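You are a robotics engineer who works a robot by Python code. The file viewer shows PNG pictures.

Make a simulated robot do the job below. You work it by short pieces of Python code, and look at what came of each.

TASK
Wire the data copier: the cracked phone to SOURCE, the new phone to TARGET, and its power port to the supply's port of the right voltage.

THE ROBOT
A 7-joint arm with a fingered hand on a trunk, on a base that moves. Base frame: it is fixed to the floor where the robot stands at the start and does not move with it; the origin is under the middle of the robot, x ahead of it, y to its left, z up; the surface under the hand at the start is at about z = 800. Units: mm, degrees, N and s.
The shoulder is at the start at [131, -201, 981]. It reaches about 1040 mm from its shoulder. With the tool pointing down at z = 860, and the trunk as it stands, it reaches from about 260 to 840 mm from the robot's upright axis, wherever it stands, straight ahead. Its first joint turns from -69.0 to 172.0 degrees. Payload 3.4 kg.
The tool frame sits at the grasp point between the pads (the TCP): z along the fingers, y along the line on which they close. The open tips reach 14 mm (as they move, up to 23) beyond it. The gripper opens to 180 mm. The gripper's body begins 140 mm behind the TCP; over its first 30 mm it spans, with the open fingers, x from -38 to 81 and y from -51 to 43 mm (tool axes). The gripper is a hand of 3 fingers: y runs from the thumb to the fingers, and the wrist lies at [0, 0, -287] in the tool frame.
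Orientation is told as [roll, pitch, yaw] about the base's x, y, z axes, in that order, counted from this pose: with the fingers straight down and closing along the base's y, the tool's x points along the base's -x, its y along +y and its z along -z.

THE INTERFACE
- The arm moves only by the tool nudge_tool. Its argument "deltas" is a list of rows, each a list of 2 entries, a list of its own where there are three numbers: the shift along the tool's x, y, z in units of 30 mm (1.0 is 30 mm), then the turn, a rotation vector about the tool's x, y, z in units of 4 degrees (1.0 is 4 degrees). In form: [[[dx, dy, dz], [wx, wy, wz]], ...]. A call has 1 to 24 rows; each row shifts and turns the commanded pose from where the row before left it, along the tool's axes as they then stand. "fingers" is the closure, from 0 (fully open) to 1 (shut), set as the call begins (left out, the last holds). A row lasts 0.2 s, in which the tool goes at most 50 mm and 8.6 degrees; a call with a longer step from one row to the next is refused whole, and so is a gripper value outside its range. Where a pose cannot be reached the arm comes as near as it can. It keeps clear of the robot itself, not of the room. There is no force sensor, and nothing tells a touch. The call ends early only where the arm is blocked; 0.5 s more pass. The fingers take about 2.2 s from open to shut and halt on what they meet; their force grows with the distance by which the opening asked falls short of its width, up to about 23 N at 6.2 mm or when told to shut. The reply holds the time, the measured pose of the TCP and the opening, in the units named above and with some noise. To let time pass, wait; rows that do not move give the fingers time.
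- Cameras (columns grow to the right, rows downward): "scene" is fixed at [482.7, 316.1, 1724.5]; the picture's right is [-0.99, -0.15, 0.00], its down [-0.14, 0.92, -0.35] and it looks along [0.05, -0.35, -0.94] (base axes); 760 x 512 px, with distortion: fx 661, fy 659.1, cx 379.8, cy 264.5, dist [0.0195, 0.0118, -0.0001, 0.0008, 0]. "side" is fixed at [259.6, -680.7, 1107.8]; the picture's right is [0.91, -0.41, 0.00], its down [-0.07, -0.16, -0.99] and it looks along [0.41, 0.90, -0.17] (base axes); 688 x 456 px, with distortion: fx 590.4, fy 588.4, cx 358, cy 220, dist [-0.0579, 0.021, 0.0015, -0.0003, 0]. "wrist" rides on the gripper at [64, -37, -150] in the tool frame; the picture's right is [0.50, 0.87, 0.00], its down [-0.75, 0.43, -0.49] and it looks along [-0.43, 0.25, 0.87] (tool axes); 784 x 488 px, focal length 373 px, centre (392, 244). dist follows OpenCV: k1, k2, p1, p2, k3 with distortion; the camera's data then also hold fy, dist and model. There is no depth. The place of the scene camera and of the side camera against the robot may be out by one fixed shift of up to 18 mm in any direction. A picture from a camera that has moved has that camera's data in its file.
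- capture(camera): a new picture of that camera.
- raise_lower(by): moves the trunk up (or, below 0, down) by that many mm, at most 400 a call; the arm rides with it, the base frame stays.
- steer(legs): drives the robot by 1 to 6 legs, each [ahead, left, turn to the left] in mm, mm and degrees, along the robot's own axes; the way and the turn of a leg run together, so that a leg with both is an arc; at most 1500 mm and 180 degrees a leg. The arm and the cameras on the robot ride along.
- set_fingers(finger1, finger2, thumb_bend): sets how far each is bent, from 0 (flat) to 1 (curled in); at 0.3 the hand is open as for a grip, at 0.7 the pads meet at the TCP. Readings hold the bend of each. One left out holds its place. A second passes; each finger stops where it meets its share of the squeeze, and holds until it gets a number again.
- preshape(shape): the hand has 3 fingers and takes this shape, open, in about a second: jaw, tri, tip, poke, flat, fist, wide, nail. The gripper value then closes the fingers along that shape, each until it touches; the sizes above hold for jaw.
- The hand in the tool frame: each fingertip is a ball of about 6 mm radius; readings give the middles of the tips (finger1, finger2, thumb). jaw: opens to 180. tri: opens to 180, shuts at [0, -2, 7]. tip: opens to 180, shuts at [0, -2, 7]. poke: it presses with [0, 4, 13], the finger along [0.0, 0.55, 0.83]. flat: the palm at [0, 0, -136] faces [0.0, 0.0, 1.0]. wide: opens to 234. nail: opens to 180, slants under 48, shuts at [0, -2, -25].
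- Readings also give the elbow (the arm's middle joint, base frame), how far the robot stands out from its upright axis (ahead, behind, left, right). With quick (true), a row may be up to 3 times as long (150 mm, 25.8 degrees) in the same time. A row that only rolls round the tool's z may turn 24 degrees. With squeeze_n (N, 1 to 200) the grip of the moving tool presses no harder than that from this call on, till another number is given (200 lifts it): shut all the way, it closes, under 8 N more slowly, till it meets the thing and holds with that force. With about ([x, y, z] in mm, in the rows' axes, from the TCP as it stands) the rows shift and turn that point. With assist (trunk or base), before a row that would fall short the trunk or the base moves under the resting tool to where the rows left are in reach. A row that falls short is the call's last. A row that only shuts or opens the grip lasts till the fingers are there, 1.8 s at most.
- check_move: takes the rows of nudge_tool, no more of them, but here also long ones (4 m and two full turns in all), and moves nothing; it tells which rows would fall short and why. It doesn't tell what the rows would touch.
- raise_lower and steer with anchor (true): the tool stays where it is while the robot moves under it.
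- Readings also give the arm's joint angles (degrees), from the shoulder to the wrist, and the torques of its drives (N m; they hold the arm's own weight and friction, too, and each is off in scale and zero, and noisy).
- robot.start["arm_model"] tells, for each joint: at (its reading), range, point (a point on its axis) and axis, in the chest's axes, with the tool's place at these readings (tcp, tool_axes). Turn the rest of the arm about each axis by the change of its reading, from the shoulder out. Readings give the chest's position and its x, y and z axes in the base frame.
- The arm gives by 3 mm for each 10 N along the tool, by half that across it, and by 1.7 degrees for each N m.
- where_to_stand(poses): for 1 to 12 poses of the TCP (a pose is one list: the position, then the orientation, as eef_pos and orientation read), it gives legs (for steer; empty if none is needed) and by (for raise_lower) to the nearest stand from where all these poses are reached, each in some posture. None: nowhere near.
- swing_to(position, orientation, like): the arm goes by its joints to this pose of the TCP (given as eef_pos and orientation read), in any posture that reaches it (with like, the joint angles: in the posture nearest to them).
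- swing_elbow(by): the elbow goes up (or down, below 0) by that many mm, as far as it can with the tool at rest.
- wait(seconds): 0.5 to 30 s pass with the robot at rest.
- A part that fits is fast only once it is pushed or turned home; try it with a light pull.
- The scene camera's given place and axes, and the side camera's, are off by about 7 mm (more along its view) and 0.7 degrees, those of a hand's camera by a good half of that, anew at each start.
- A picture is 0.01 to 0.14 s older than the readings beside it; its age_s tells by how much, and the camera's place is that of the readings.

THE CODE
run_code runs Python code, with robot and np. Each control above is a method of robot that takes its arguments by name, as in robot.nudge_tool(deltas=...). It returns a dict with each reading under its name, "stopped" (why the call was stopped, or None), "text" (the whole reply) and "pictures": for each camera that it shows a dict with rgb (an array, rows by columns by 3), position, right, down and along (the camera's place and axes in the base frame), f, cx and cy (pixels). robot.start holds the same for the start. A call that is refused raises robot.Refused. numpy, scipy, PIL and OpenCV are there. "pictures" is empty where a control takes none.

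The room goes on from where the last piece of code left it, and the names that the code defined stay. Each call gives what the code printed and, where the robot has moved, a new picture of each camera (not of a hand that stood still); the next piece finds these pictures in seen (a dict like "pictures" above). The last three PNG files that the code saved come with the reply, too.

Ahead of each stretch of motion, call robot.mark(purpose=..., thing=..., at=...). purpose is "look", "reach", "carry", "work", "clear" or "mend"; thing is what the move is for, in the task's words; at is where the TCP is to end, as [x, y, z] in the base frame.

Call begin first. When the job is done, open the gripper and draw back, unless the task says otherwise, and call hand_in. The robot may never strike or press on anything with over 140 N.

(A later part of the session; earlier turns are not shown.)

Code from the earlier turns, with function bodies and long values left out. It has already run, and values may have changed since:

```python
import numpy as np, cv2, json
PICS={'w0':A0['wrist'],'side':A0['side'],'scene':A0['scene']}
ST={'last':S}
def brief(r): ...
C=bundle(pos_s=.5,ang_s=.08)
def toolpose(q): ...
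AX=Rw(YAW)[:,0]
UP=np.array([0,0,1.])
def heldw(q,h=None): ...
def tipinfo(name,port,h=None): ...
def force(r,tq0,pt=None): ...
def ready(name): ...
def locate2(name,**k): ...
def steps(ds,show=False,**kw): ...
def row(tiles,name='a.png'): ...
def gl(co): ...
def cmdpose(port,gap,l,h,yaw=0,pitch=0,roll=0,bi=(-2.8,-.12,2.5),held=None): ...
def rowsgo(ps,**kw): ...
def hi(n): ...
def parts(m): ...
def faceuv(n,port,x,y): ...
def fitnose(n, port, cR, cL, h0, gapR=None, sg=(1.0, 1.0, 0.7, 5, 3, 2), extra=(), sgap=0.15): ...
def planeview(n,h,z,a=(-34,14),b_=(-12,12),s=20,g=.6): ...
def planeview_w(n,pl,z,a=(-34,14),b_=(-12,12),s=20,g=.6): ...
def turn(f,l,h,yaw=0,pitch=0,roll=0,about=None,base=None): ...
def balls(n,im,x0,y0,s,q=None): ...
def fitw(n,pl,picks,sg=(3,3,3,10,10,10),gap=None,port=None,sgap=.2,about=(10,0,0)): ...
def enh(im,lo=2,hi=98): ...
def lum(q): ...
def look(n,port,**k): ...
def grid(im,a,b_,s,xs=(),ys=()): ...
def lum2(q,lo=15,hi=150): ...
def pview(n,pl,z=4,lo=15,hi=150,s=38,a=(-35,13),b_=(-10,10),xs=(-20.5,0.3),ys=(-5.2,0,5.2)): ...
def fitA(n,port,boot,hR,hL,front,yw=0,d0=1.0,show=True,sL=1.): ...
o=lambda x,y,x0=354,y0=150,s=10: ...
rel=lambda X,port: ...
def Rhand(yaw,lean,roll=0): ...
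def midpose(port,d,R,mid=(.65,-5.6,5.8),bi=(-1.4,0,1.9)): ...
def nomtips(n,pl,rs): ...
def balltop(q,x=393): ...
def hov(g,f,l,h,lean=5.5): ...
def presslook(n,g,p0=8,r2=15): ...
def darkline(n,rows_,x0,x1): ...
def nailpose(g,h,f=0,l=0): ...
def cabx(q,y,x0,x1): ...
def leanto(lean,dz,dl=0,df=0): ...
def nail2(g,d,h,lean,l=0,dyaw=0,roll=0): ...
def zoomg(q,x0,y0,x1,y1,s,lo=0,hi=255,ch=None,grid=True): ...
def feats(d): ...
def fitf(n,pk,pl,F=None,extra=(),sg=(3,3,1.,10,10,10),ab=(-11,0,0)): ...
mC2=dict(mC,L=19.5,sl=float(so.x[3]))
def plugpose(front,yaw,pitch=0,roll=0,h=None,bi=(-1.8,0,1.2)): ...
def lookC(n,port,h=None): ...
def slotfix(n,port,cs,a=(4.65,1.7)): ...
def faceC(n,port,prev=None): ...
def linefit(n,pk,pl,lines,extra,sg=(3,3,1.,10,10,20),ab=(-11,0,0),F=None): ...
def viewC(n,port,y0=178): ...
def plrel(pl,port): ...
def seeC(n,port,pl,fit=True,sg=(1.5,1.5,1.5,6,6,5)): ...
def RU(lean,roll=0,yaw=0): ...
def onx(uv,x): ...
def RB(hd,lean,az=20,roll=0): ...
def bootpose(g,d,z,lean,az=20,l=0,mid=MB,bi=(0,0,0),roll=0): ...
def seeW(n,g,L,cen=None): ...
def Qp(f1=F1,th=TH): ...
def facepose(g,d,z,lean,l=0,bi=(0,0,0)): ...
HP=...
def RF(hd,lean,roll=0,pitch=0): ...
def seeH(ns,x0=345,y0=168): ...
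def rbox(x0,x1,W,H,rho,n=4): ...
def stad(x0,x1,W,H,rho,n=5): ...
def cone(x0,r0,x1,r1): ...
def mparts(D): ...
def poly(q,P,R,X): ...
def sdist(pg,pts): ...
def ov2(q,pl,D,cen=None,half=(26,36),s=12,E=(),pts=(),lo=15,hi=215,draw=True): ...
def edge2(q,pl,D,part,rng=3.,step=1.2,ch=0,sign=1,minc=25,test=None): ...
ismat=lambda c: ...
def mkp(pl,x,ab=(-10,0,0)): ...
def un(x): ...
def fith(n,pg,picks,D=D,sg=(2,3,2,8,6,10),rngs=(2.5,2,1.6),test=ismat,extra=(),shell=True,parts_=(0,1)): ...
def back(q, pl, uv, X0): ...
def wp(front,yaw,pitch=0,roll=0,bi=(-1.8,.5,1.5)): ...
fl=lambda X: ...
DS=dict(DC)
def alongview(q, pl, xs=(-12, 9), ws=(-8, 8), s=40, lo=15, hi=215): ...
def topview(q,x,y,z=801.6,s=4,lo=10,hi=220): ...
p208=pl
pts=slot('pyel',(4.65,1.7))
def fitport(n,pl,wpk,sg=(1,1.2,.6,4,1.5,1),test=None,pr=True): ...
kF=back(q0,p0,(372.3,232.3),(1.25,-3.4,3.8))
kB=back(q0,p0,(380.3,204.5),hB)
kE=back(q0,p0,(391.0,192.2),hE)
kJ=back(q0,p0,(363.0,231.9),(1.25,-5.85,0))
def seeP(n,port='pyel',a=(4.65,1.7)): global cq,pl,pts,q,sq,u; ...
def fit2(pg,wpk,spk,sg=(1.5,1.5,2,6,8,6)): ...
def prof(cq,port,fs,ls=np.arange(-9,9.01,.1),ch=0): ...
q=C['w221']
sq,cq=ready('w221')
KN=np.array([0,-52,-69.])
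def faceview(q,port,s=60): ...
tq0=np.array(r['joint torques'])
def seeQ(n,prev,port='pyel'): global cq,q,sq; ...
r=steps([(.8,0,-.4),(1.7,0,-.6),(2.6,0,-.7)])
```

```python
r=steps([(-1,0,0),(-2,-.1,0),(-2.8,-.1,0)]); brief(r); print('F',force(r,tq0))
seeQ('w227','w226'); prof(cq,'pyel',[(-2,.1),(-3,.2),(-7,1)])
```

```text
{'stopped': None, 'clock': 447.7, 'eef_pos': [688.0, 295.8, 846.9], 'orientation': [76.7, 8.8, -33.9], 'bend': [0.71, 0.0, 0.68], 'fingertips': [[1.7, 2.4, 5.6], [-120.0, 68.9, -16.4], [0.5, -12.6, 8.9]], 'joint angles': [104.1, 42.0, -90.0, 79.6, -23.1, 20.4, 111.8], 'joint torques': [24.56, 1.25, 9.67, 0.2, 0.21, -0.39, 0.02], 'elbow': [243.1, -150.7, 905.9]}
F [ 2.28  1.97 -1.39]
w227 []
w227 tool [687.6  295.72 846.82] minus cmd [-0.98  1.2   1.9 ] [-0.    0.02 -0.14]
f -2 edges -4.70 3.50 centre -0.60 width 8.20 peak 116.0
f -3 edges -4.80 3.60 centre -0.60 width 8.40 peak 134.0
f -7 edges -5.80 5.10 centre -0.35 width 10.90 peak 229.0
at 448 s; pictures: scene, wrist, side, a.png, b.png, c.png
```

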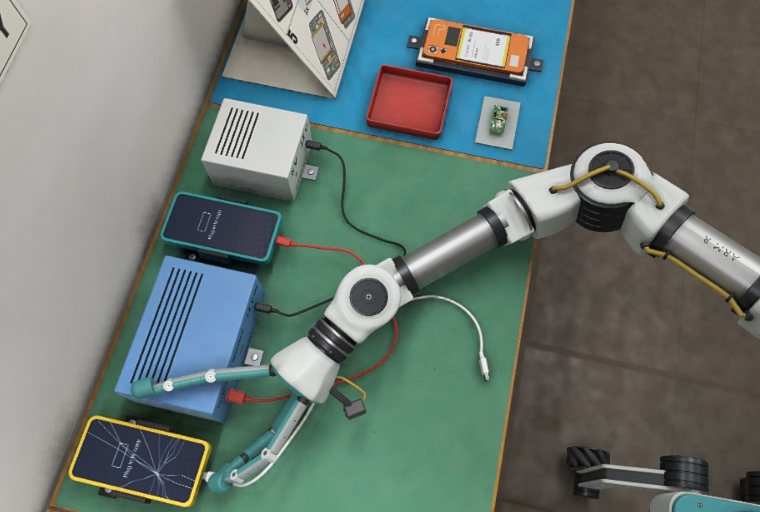

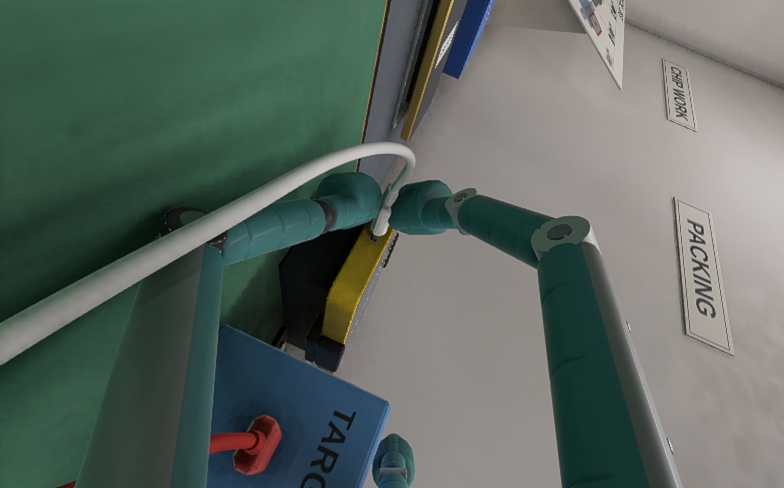

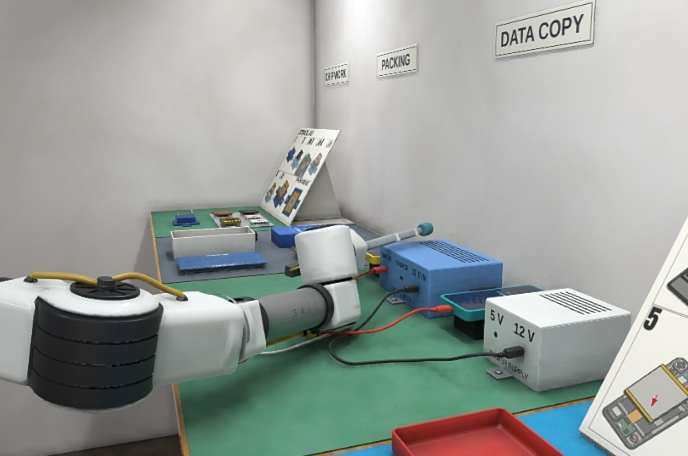

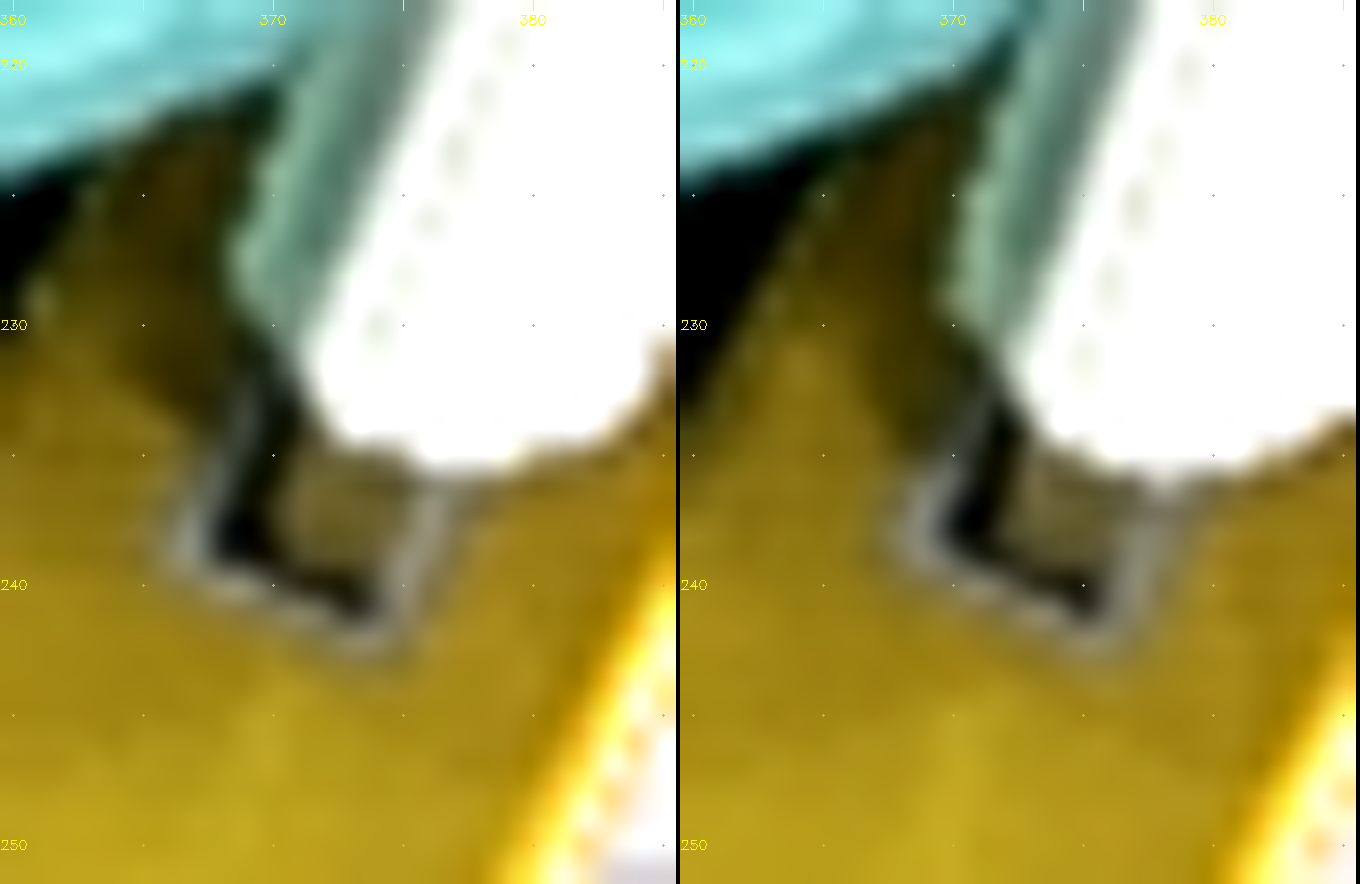

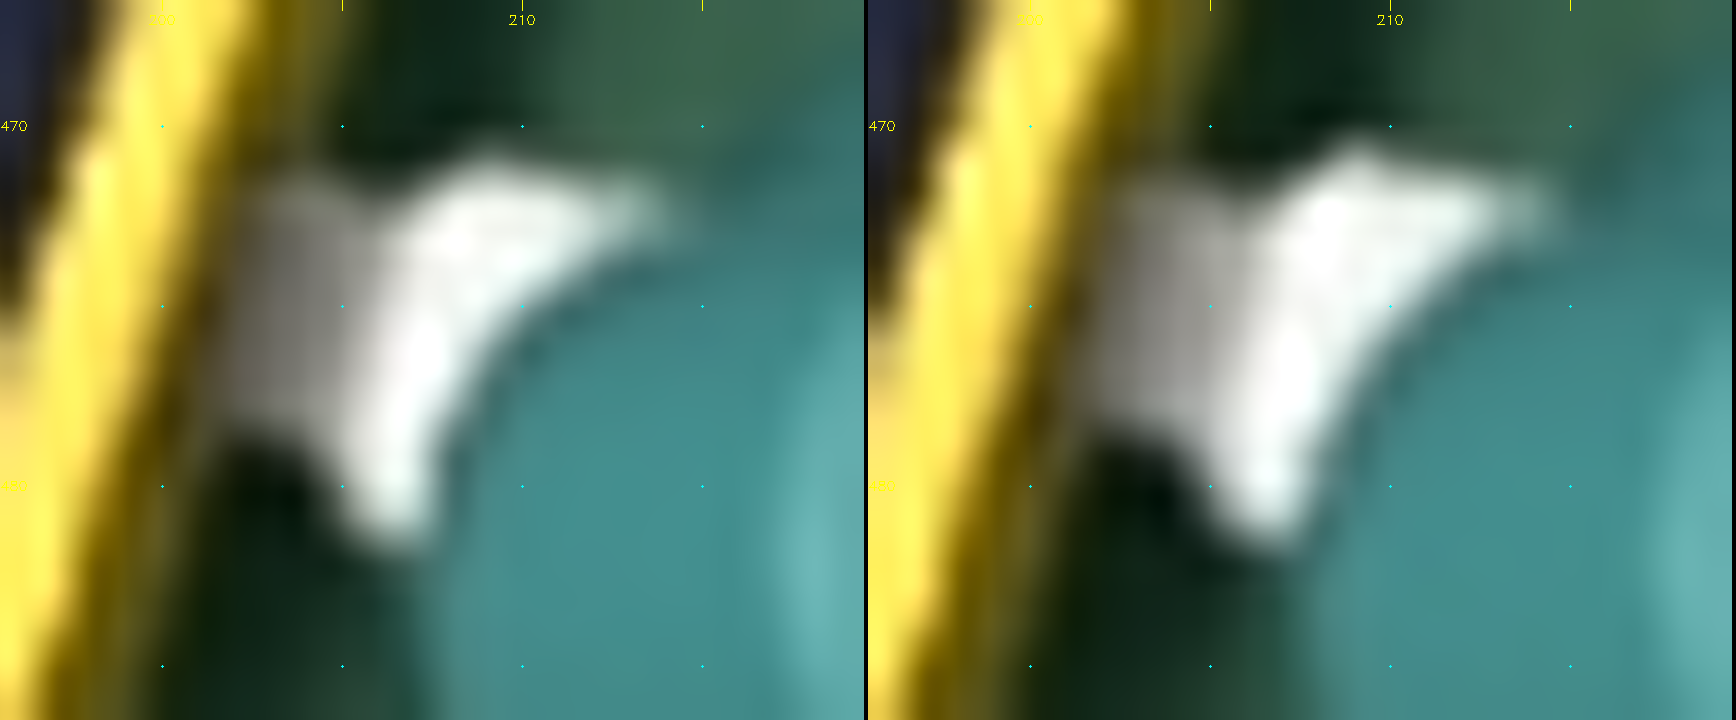

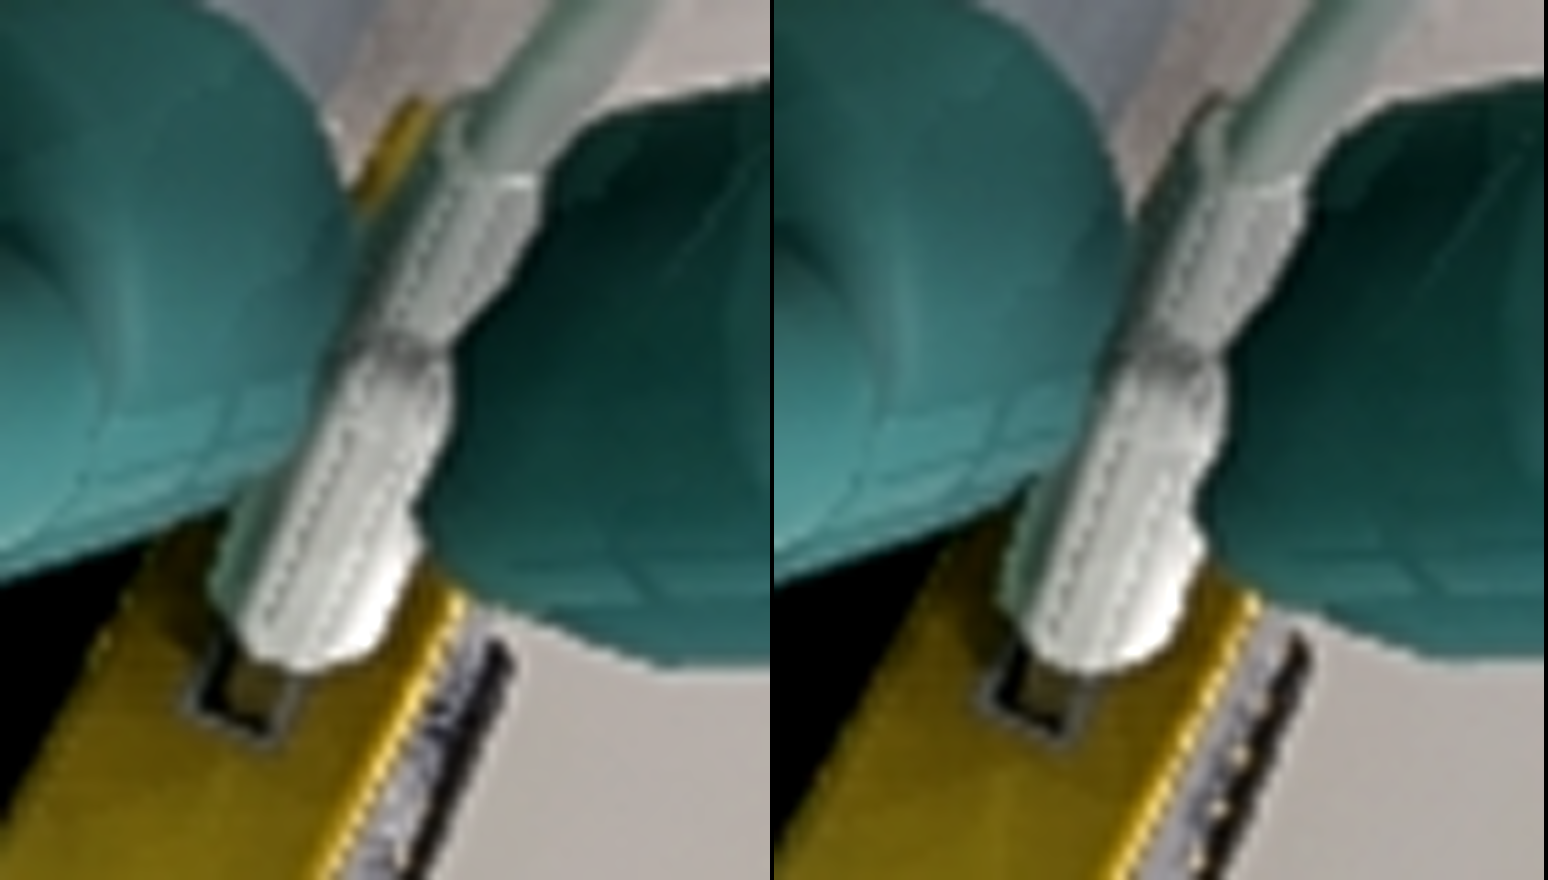

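```python
robot.mark(purpose='mend',thing='small plug of the white cable',at=[float(x) for x in ST['cmd'][0]-AX*3])
r=steps([(-1.5,0,.1),(-2.8,0,.2)]); brief(r); print('F',force(r,tq0))
seeQ('w228','w227'); prof(cq,'pyel',[(-3,.1),(-4,.2),(-5,.2),(-6,.2),(-9,1),(-10,1)])
```

```text
{'stopped': None, 'clock': 448.5, 'eef_pos': [686.7, 296.1, 846.7], 'orientation': [76.5, 8.7, -33.9], 'bend': [0.71, 0.0, 0.68], 'fingertips': [[1.7, 2.4, 5.6], [-120.0, 68.9, -16.4], [0.5, -12.6, 8.9]], 'joint angles': [104.2, 42.3, -90.1, 80.1, -23.3, 20.1, 112.0], 'joint torques': [23.0, 1.15, 9.29, 1.09, 0.17, 0.17, 0.01], 'elbow': [241.0, -152.1, 910.9]}
F [-0.08  1.3  -1.72]
w228 []
w228 tool [685.94 296.12 846.83] minus cmd [0.15 1.43 1.71] [-0.17  0.06 -0.13]
f -3 edges -4.40 3.70 centre -0.35 width 8.10 peak 114.0
f -4 edges -4.30 3.80 centre -0.25 width 8.10 peak 131.0
f -5 edges -4.30 4.00 centre -0.15 width 8.30 peak 151.0
f -6 edges -4.40 4.10 centre -0.15 width 8.50 peak 157.0
f -9 edges -6.10 5.50 centre -0.30 width 11.60 peak 237.0
f -10 edges -6.40 6.50 centre 0.05 width 12.90 peak 238.0
at 448 s; pictures: scene, wrist, side, a.png, b.png, c.png
```

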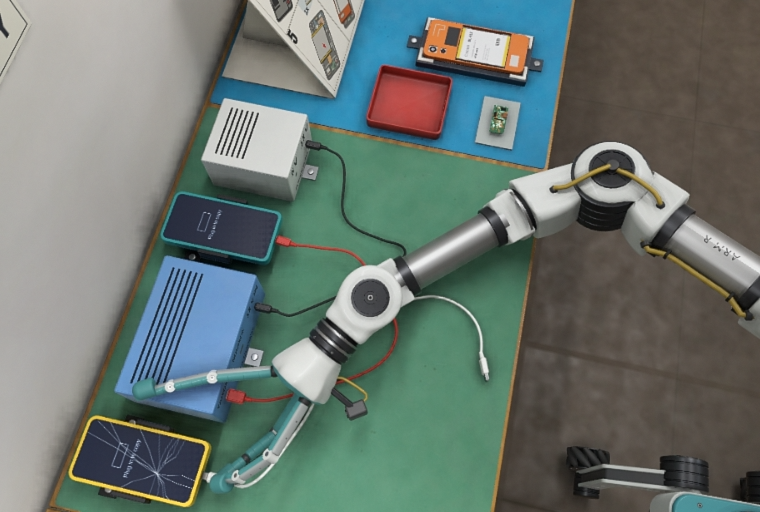

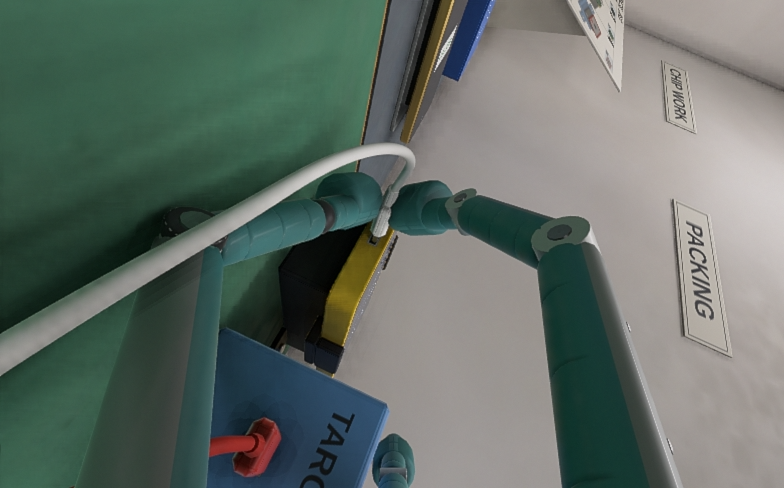

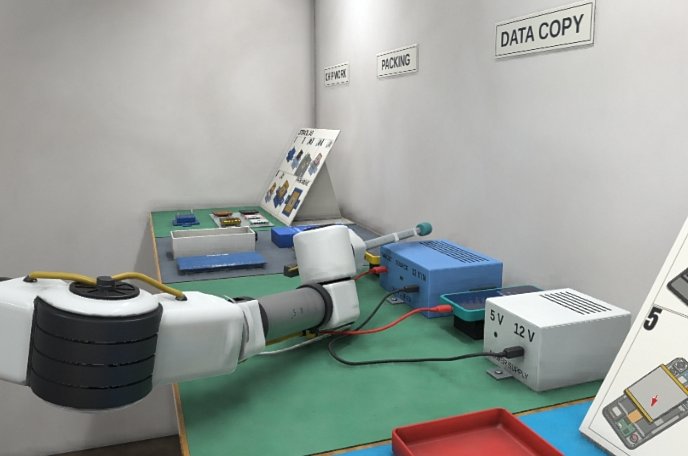

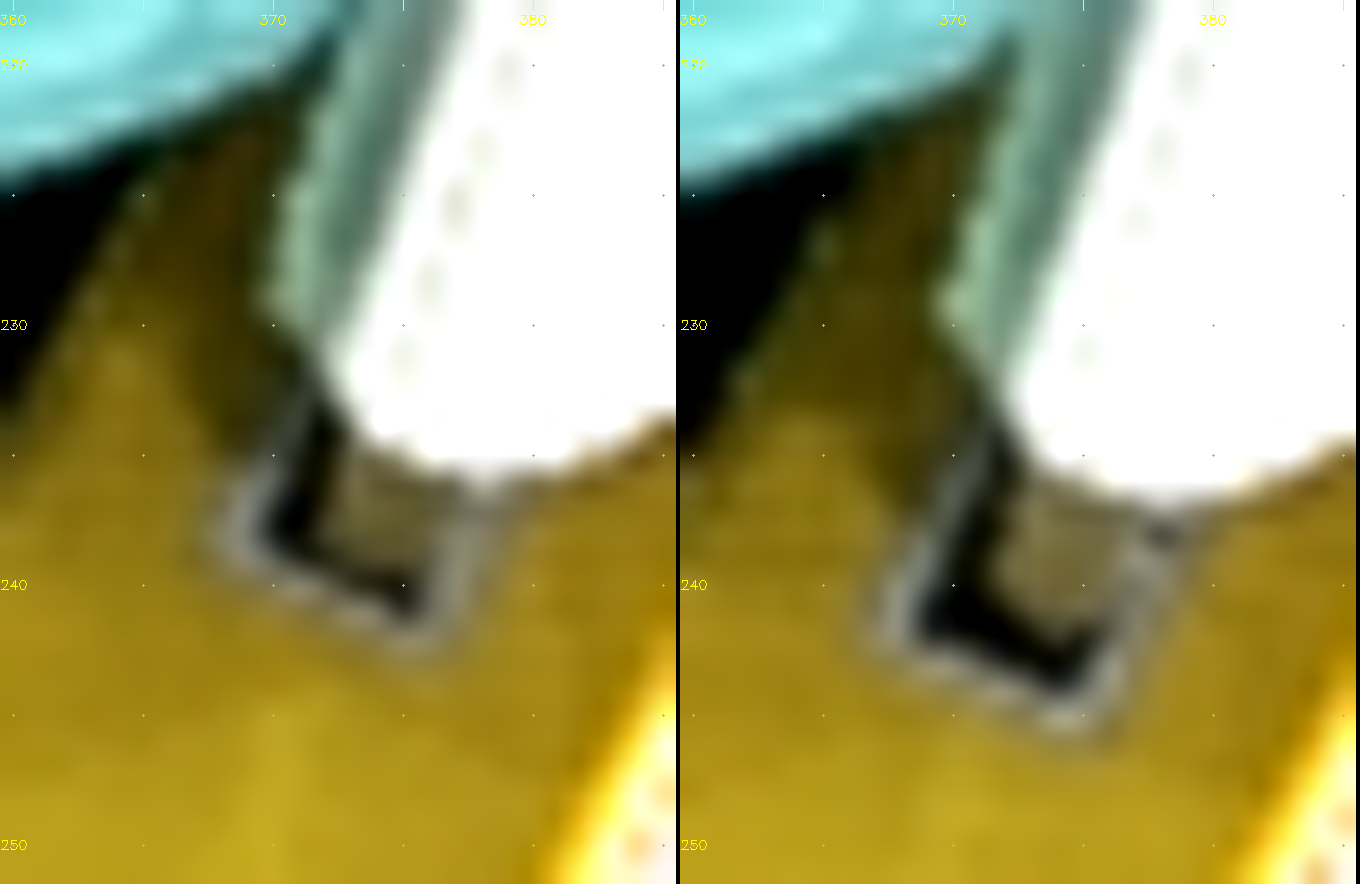

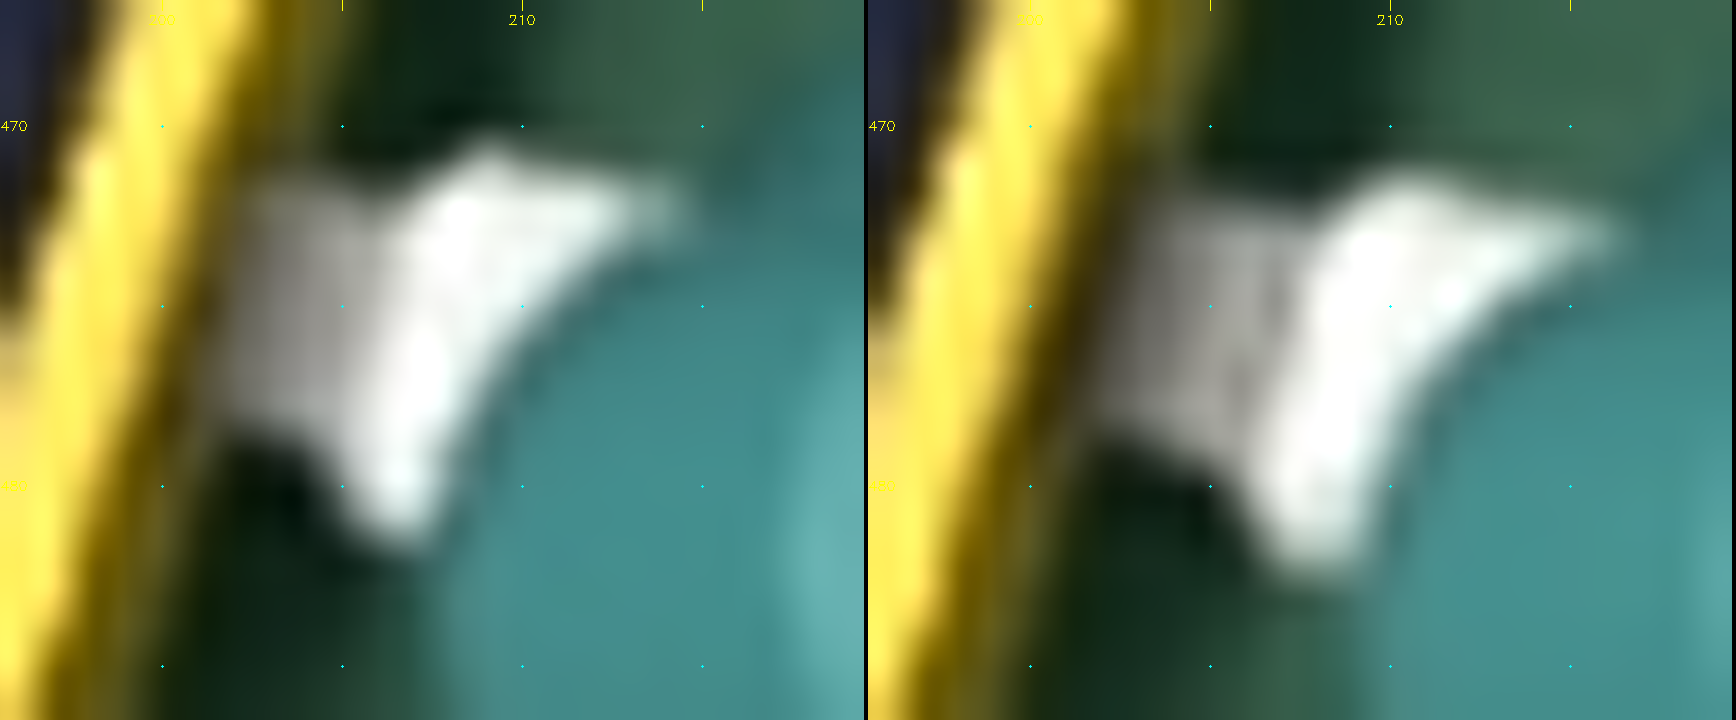

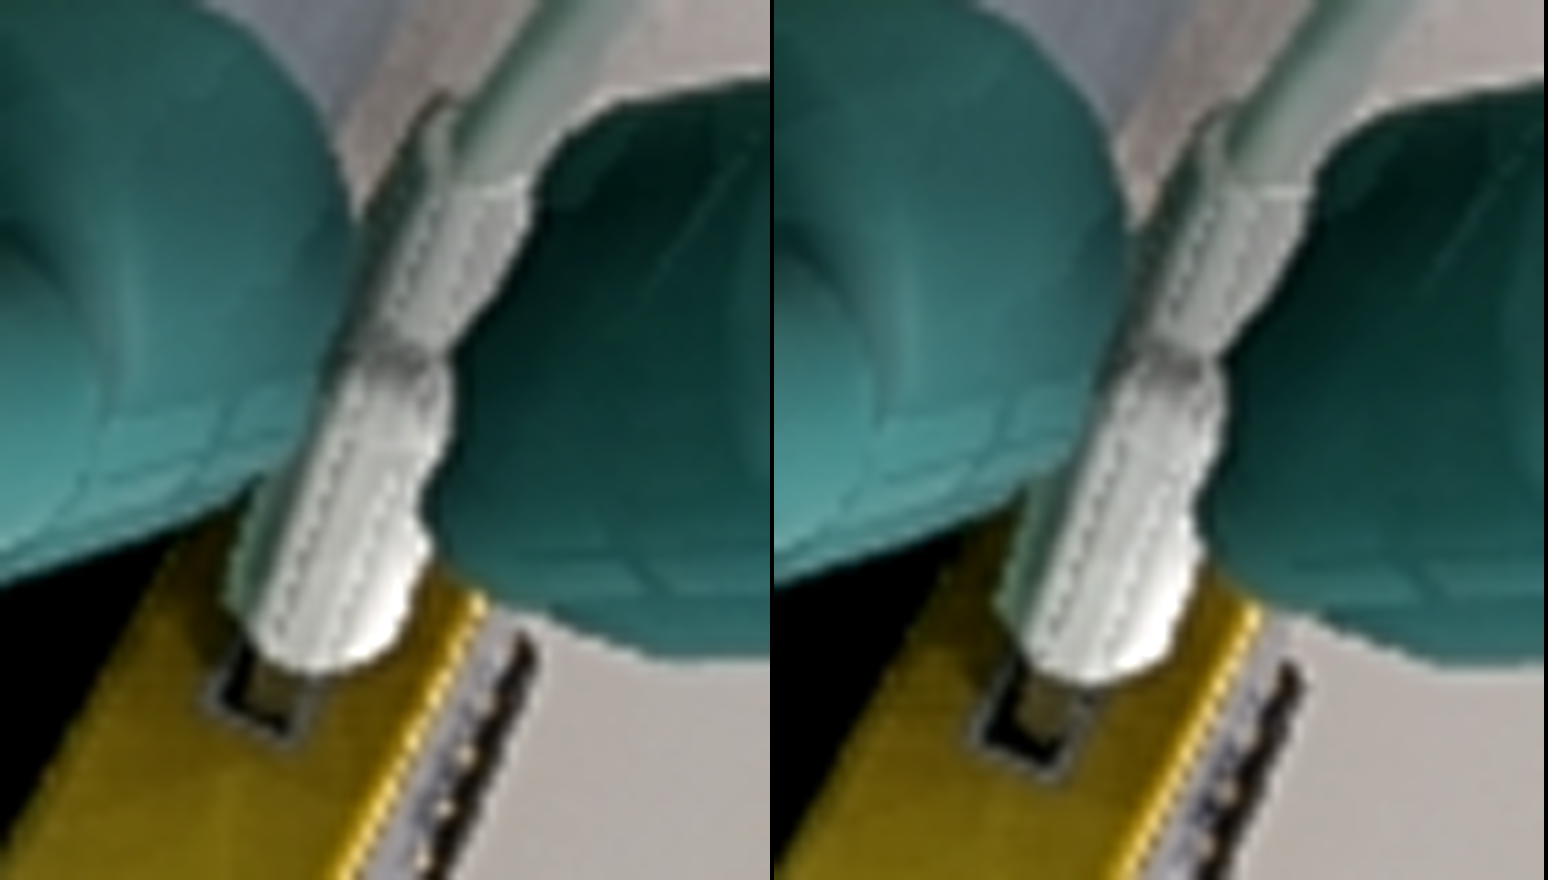

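```python
slotfix('w228','pyel',[(368.3,241.7),None,(374.5,244.5),None])
pl=heldw(q); pg=mkp(pl,[-1,0,.6,0,-6,-3],ab=(-10,0,0))
row([zoomg(q,364,186,404,248,16,10,200)],'c.png')
wpk=[((7.3,-3.6,0),(374.2,239.2),.3),(kJ,(376.0,236.2),.4),(kF,(384.3,234.3),.7),(kB,(385.0,206.4),.6),((1.25,-3.4,-3.8),(369.8,229.5),.6),(kE,(389.8,192.3),.6)]
spk=[((4,-4.15,0),(205.5,472.0),.4),((4,4.15,0),(203.7,478.9),.4),((1.25,0,3.8),(206.7,476.5),.5),((-1,-5.9,1),(210.5,471.3),.5),((0,5.9,1),(207.5,482.5),.5)]
pl_=fit2(pg,wpk,spk,sg=(1.5,1.5,1,3,5,3))
P2,R2=toolpose(q); H228=(R2.T@(pl_[0]-P2),R2.T@pl_[1],mC2); tipinfo('w228','pyel',H228); print('knuckle',(P2+R2@KN).round(1),'f2',(P2+R2@HP['f2tip']).round(0))
T=P2+PICS['w228']['tips'][[0,2]]@R2.T; print('tips in plug',((T-pl_[0])@pl_[1]).round(1).tolist())
row([ov2(q,pl_,DS,cen=(380,220),half=(22,30),s=15,pts=pts,hi=190),ov2(cq,pl_,DS,cen=(207,477),half=(13,11),s=36,pts=pts,hi=220)])
a1=alongview(q,pl_,xs=(-14,16),s=40); row([a1[0]],'b.png')
```

```text
slot px off [[-1.1, 1.8], [-1.1, 1.8]]
y [ 0.86  0.46 -0.93  1.18 -0.66  0.  ] sd [0.33 0.27 0.27 0.72 0.95 2.47] res [ 1.3  0.2 -2.6  0.1 -0.1  0.5 -1.3 -0.  -0.6  0.8  2.4 -0.   2.2  2.   2.2  1.9  0.1  0.7 -0.3  1.9 -0.9 -1.4]
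tip: gap 1.77 left 0.39 up 0.31 ypr [ 1.24  0.74 -6.77]
knuckle [636.8 234.2 812.9] f2 [793. 225. 899.]
tips in plug [[-13.1, -0.3, 7.0], [-14.1, 1.8, -8.2]]
view angle about axis 0.7 off axis 35.2
at 448 s; pictures: c.png, a.png, b.png
```

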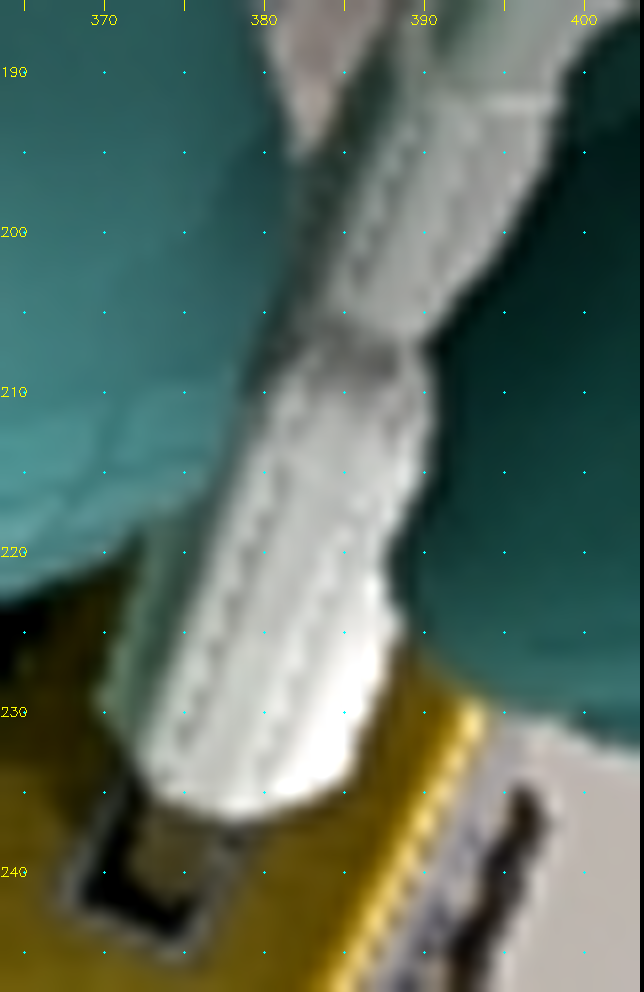

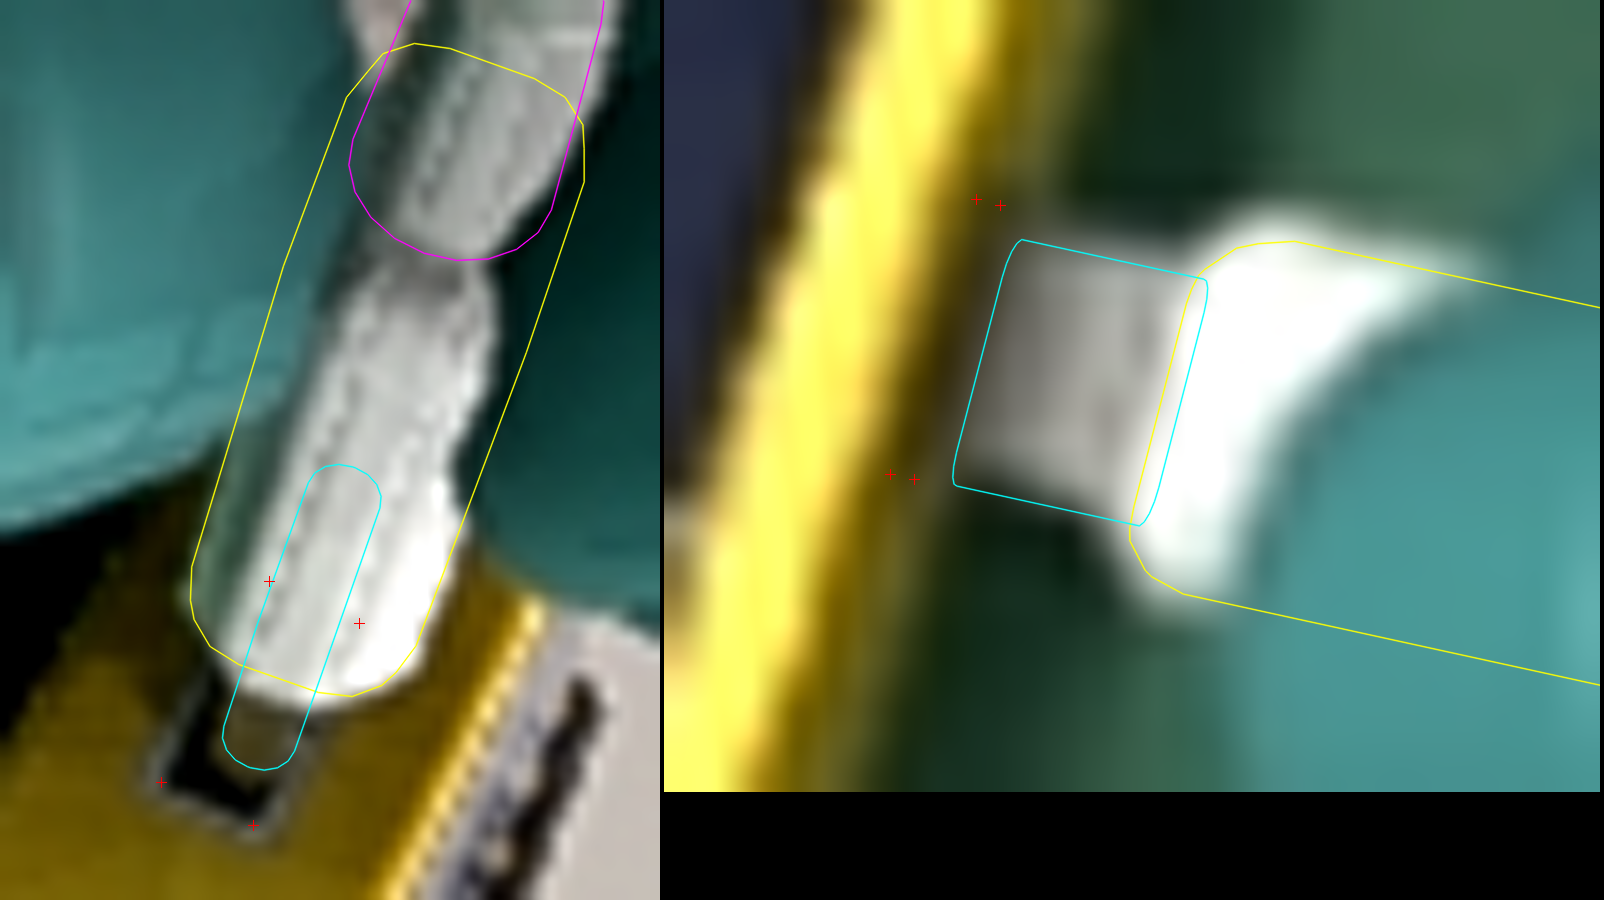

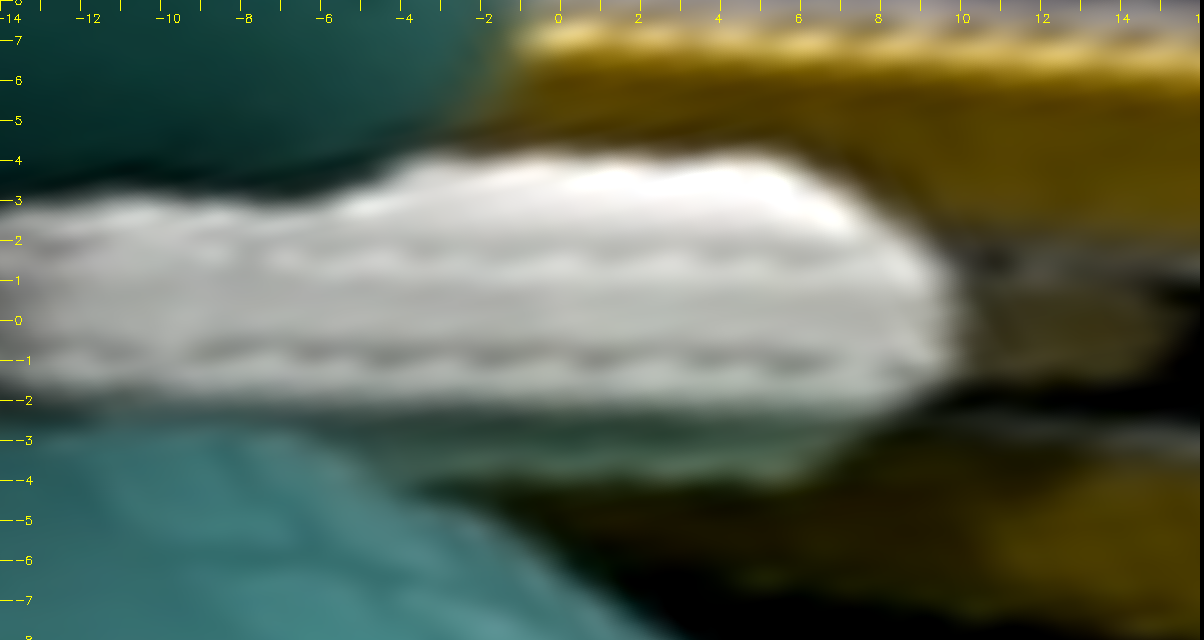

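```python
robot.mark(purpose='mend',thing='small plug of the white cable',at=[float(x) for x in ST['cmd'][0]+AX*3.6+UP*2.7])
r=steps([(1.5,0,0),(2.9,0,0),(3.4,0,0.3),(3.5,0,1.1),(3.5,0,1.9),(3.5,0,2.7)]); brief(r); print('F',force(r,tq0))
locate2('w229'); q=C['w229']; sq,cq=ready('w229')
row([zoomg(C[m],355,178,410,252,11,10,210) for m in ('w223','w228','w229')])
row([zoomg(ready(m)[1],196,467,220,487,25,15,230) for m in ('w223','w227','w229')],'b.png')
```

```text
{'stopped': None, 'clock': 450.1, 'eef_pos': [688.2, 294.9, 849.0], 'orientation': [76.6, 8.9, -34.0], 'bend': [0.71, 0.0, 0.68], 'fingertips': [[2.0, 2.1, 5.2], [-120.0, 68.9, -16.4], [0.5, -12.6, 8.9]], 'joint angles': [104.5, 42.2, -90.1, 79.7, -23.1, 20.5, 112.1], 'joint torques': [26.46, 2.43, 10.84, -1.17, 0.58, -0.78, -0.03], 'elbow': [243.8, -151.7, 910.5]}
F [ 2.26 -0.63  0.79]
w229 [('cAR', 0.99, [-1.3, -0.4])]
cost 2.3 n 1
w229 tool [687.28 295.9  849.76] minus cmd [-2.    1.42  1.95] [ 0.03  0.14 -0.16]
at 450 s; pictures: scene, wrist, side, a.png, b.png
```

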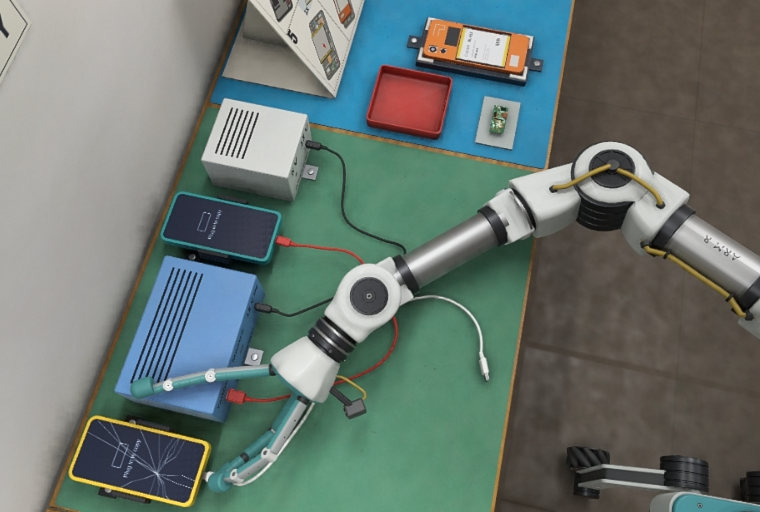

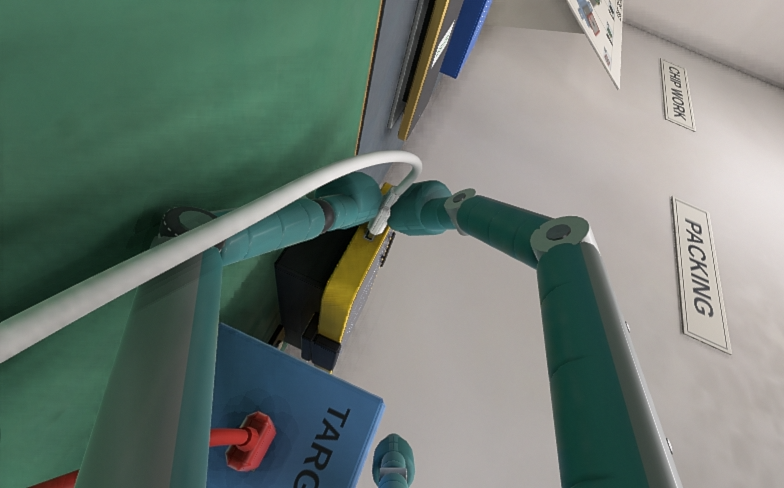

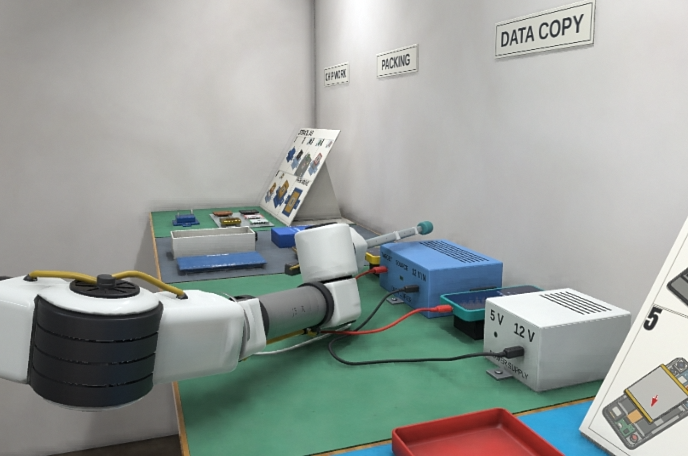

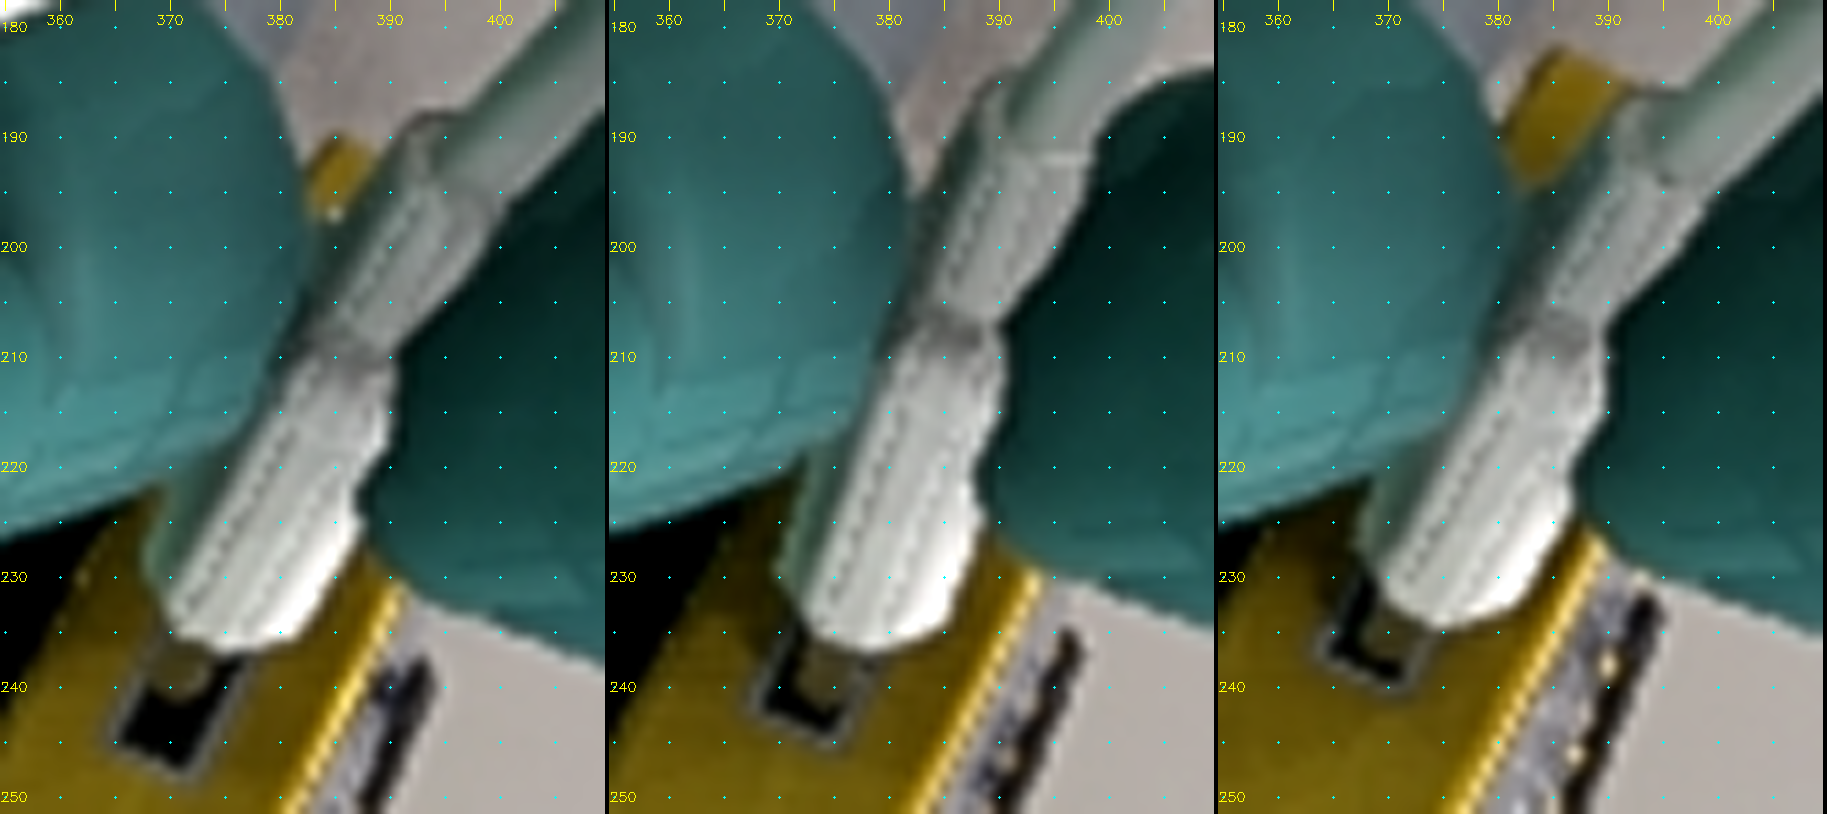

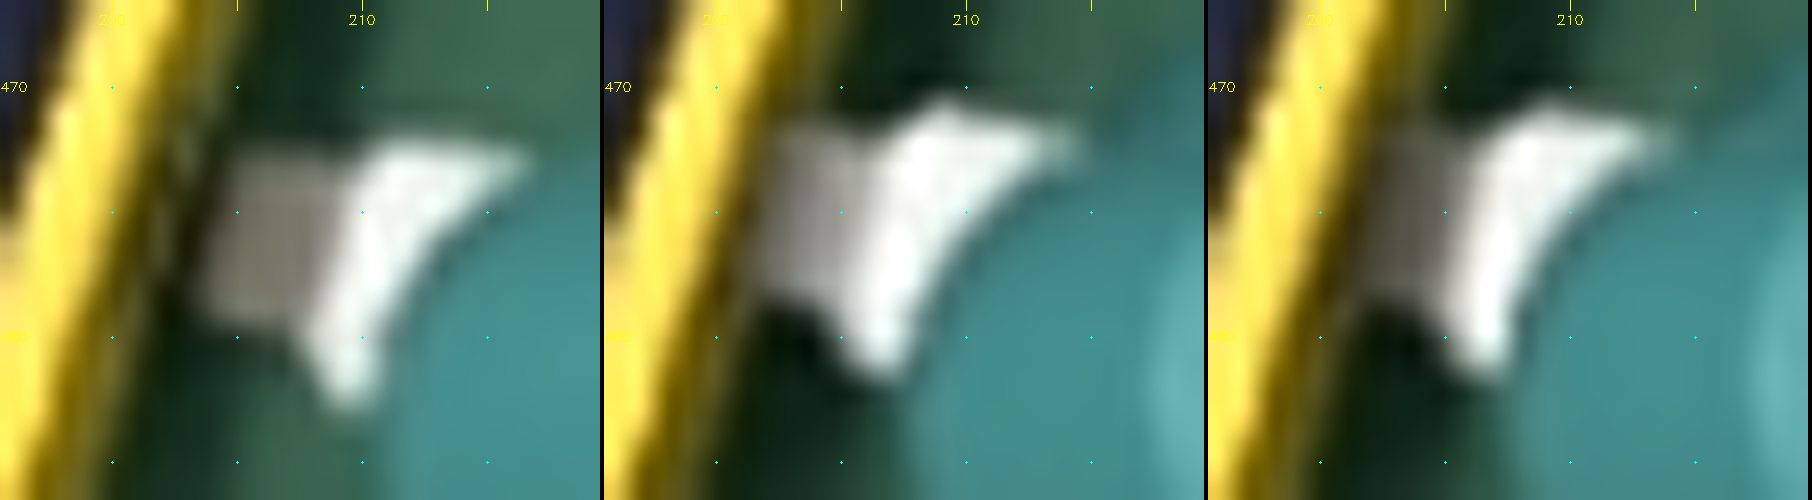

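```python
slotfix('w229','pyel',[(364.4,237.2),None,(370.5,240.0),None])
pl=heldw(q); pg=mkp(pl,[-1.5,0,0,0,0,0],ab=(-10,0,0))
wpk=[((7.0,-3.6,0),(370.3,236.0),.4),(kJ,(372.3,233.4),.4),(kF,(381.0,232.8),.7),(kB,(385.4,206.3),.6),((1.25,-3.4,-3.8),(367.0,227.0),.6),(kE,(393.6,193.6),.6)]
spk=[((3,-4.15,0),(204.6,471.7),.4),((3,4.15,0),(202.9,478.6),.4),((1.25,0,3.8),(205.3,476.0),.5),((-1,-5.9,1),(209.2,470.6),.5),((0,5.9,1),(206.6,481.7),.5)]
pl_=fit2(pg,wpk,spk,sg=(1.5,1.5,1,3,5,3))
P2,R2=toolpose(q); H229=(R2.T@(pl_[0]-P2),R2.T@pl_[1],mC2); tipinfo('w229','pyel',H229); print('knuckle',(P2+R2@KN).round(1),'f2',(P2+R2@HP['f2tip']).round(0))
a1=alongview(q,pl_,xs=(-14,18),s=40); row([a1[0]],'b.png')
def strip(q,pl,xs=(-3,4)):
    c,raw,X,W_=alongview(q,pl,xs=xs,s=40,lo=0,hi=255); v=raw.astype(float).mean(1); Yl=v@[.299,.587,.114]; g=np.gradient(Yl,W_)
    return W_,v,Yl
import matplotlib; matplotlib.use('Agg'); import matplotlib.pyplot as plt
fig,ax=plt.subplots(figsize=(12,5))
for n,p_ in (('w229',pl_),('w228',heldw(C['w228'],H228)),('w223',heldw(C['w223'])),('w208',p208)):
    W_,v,Yl=strip(C[n],p_); ax.plot(W_,Yl,label=n)
ax.legend(); ax.set_xticks(np.arange(-6,6.1,.5)); ax.set_xlim(-6,6); ax.grid(); fig.savefig('a.png',dpi=110)
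```

```text
slot px off [[-0.3, 1.3], [-0.4, 1.3]]
y [ 1.11  0.65 -0.81  1.48 -0.98  0.1 ] sd [0.36 0.27 0.2  0.68 0.6  2.3 ] res [ 1.2  0.2 -1.5  1.1  0.   0.4 -0.5 -0.  -0.4 -0.   0.8 -0.1  3.6  2.2  3.4  2.2  0.1  0.5 -0.2  2.3 -1.5 -0.6]
tip: gap 0.58 left 0.34 up 0.72 ypr [ 1.94  6.52 -3.49]
knuckle [638.3 233.8 815.4] f2 [795. 224. 901.]
view angle about axis -3.8 off axis 34.3
Traceback (most recent call last):
  File "code420", line 11, in <module>
    import matplotlib; matplotlib.use('Agg'); import matplotlib.pyplot as plt
    ^^^^^^^^^^^^^^^^^
ModuleNotFoundError: No module named 'matplotlib'
at 450 s; pictures: b.png
```

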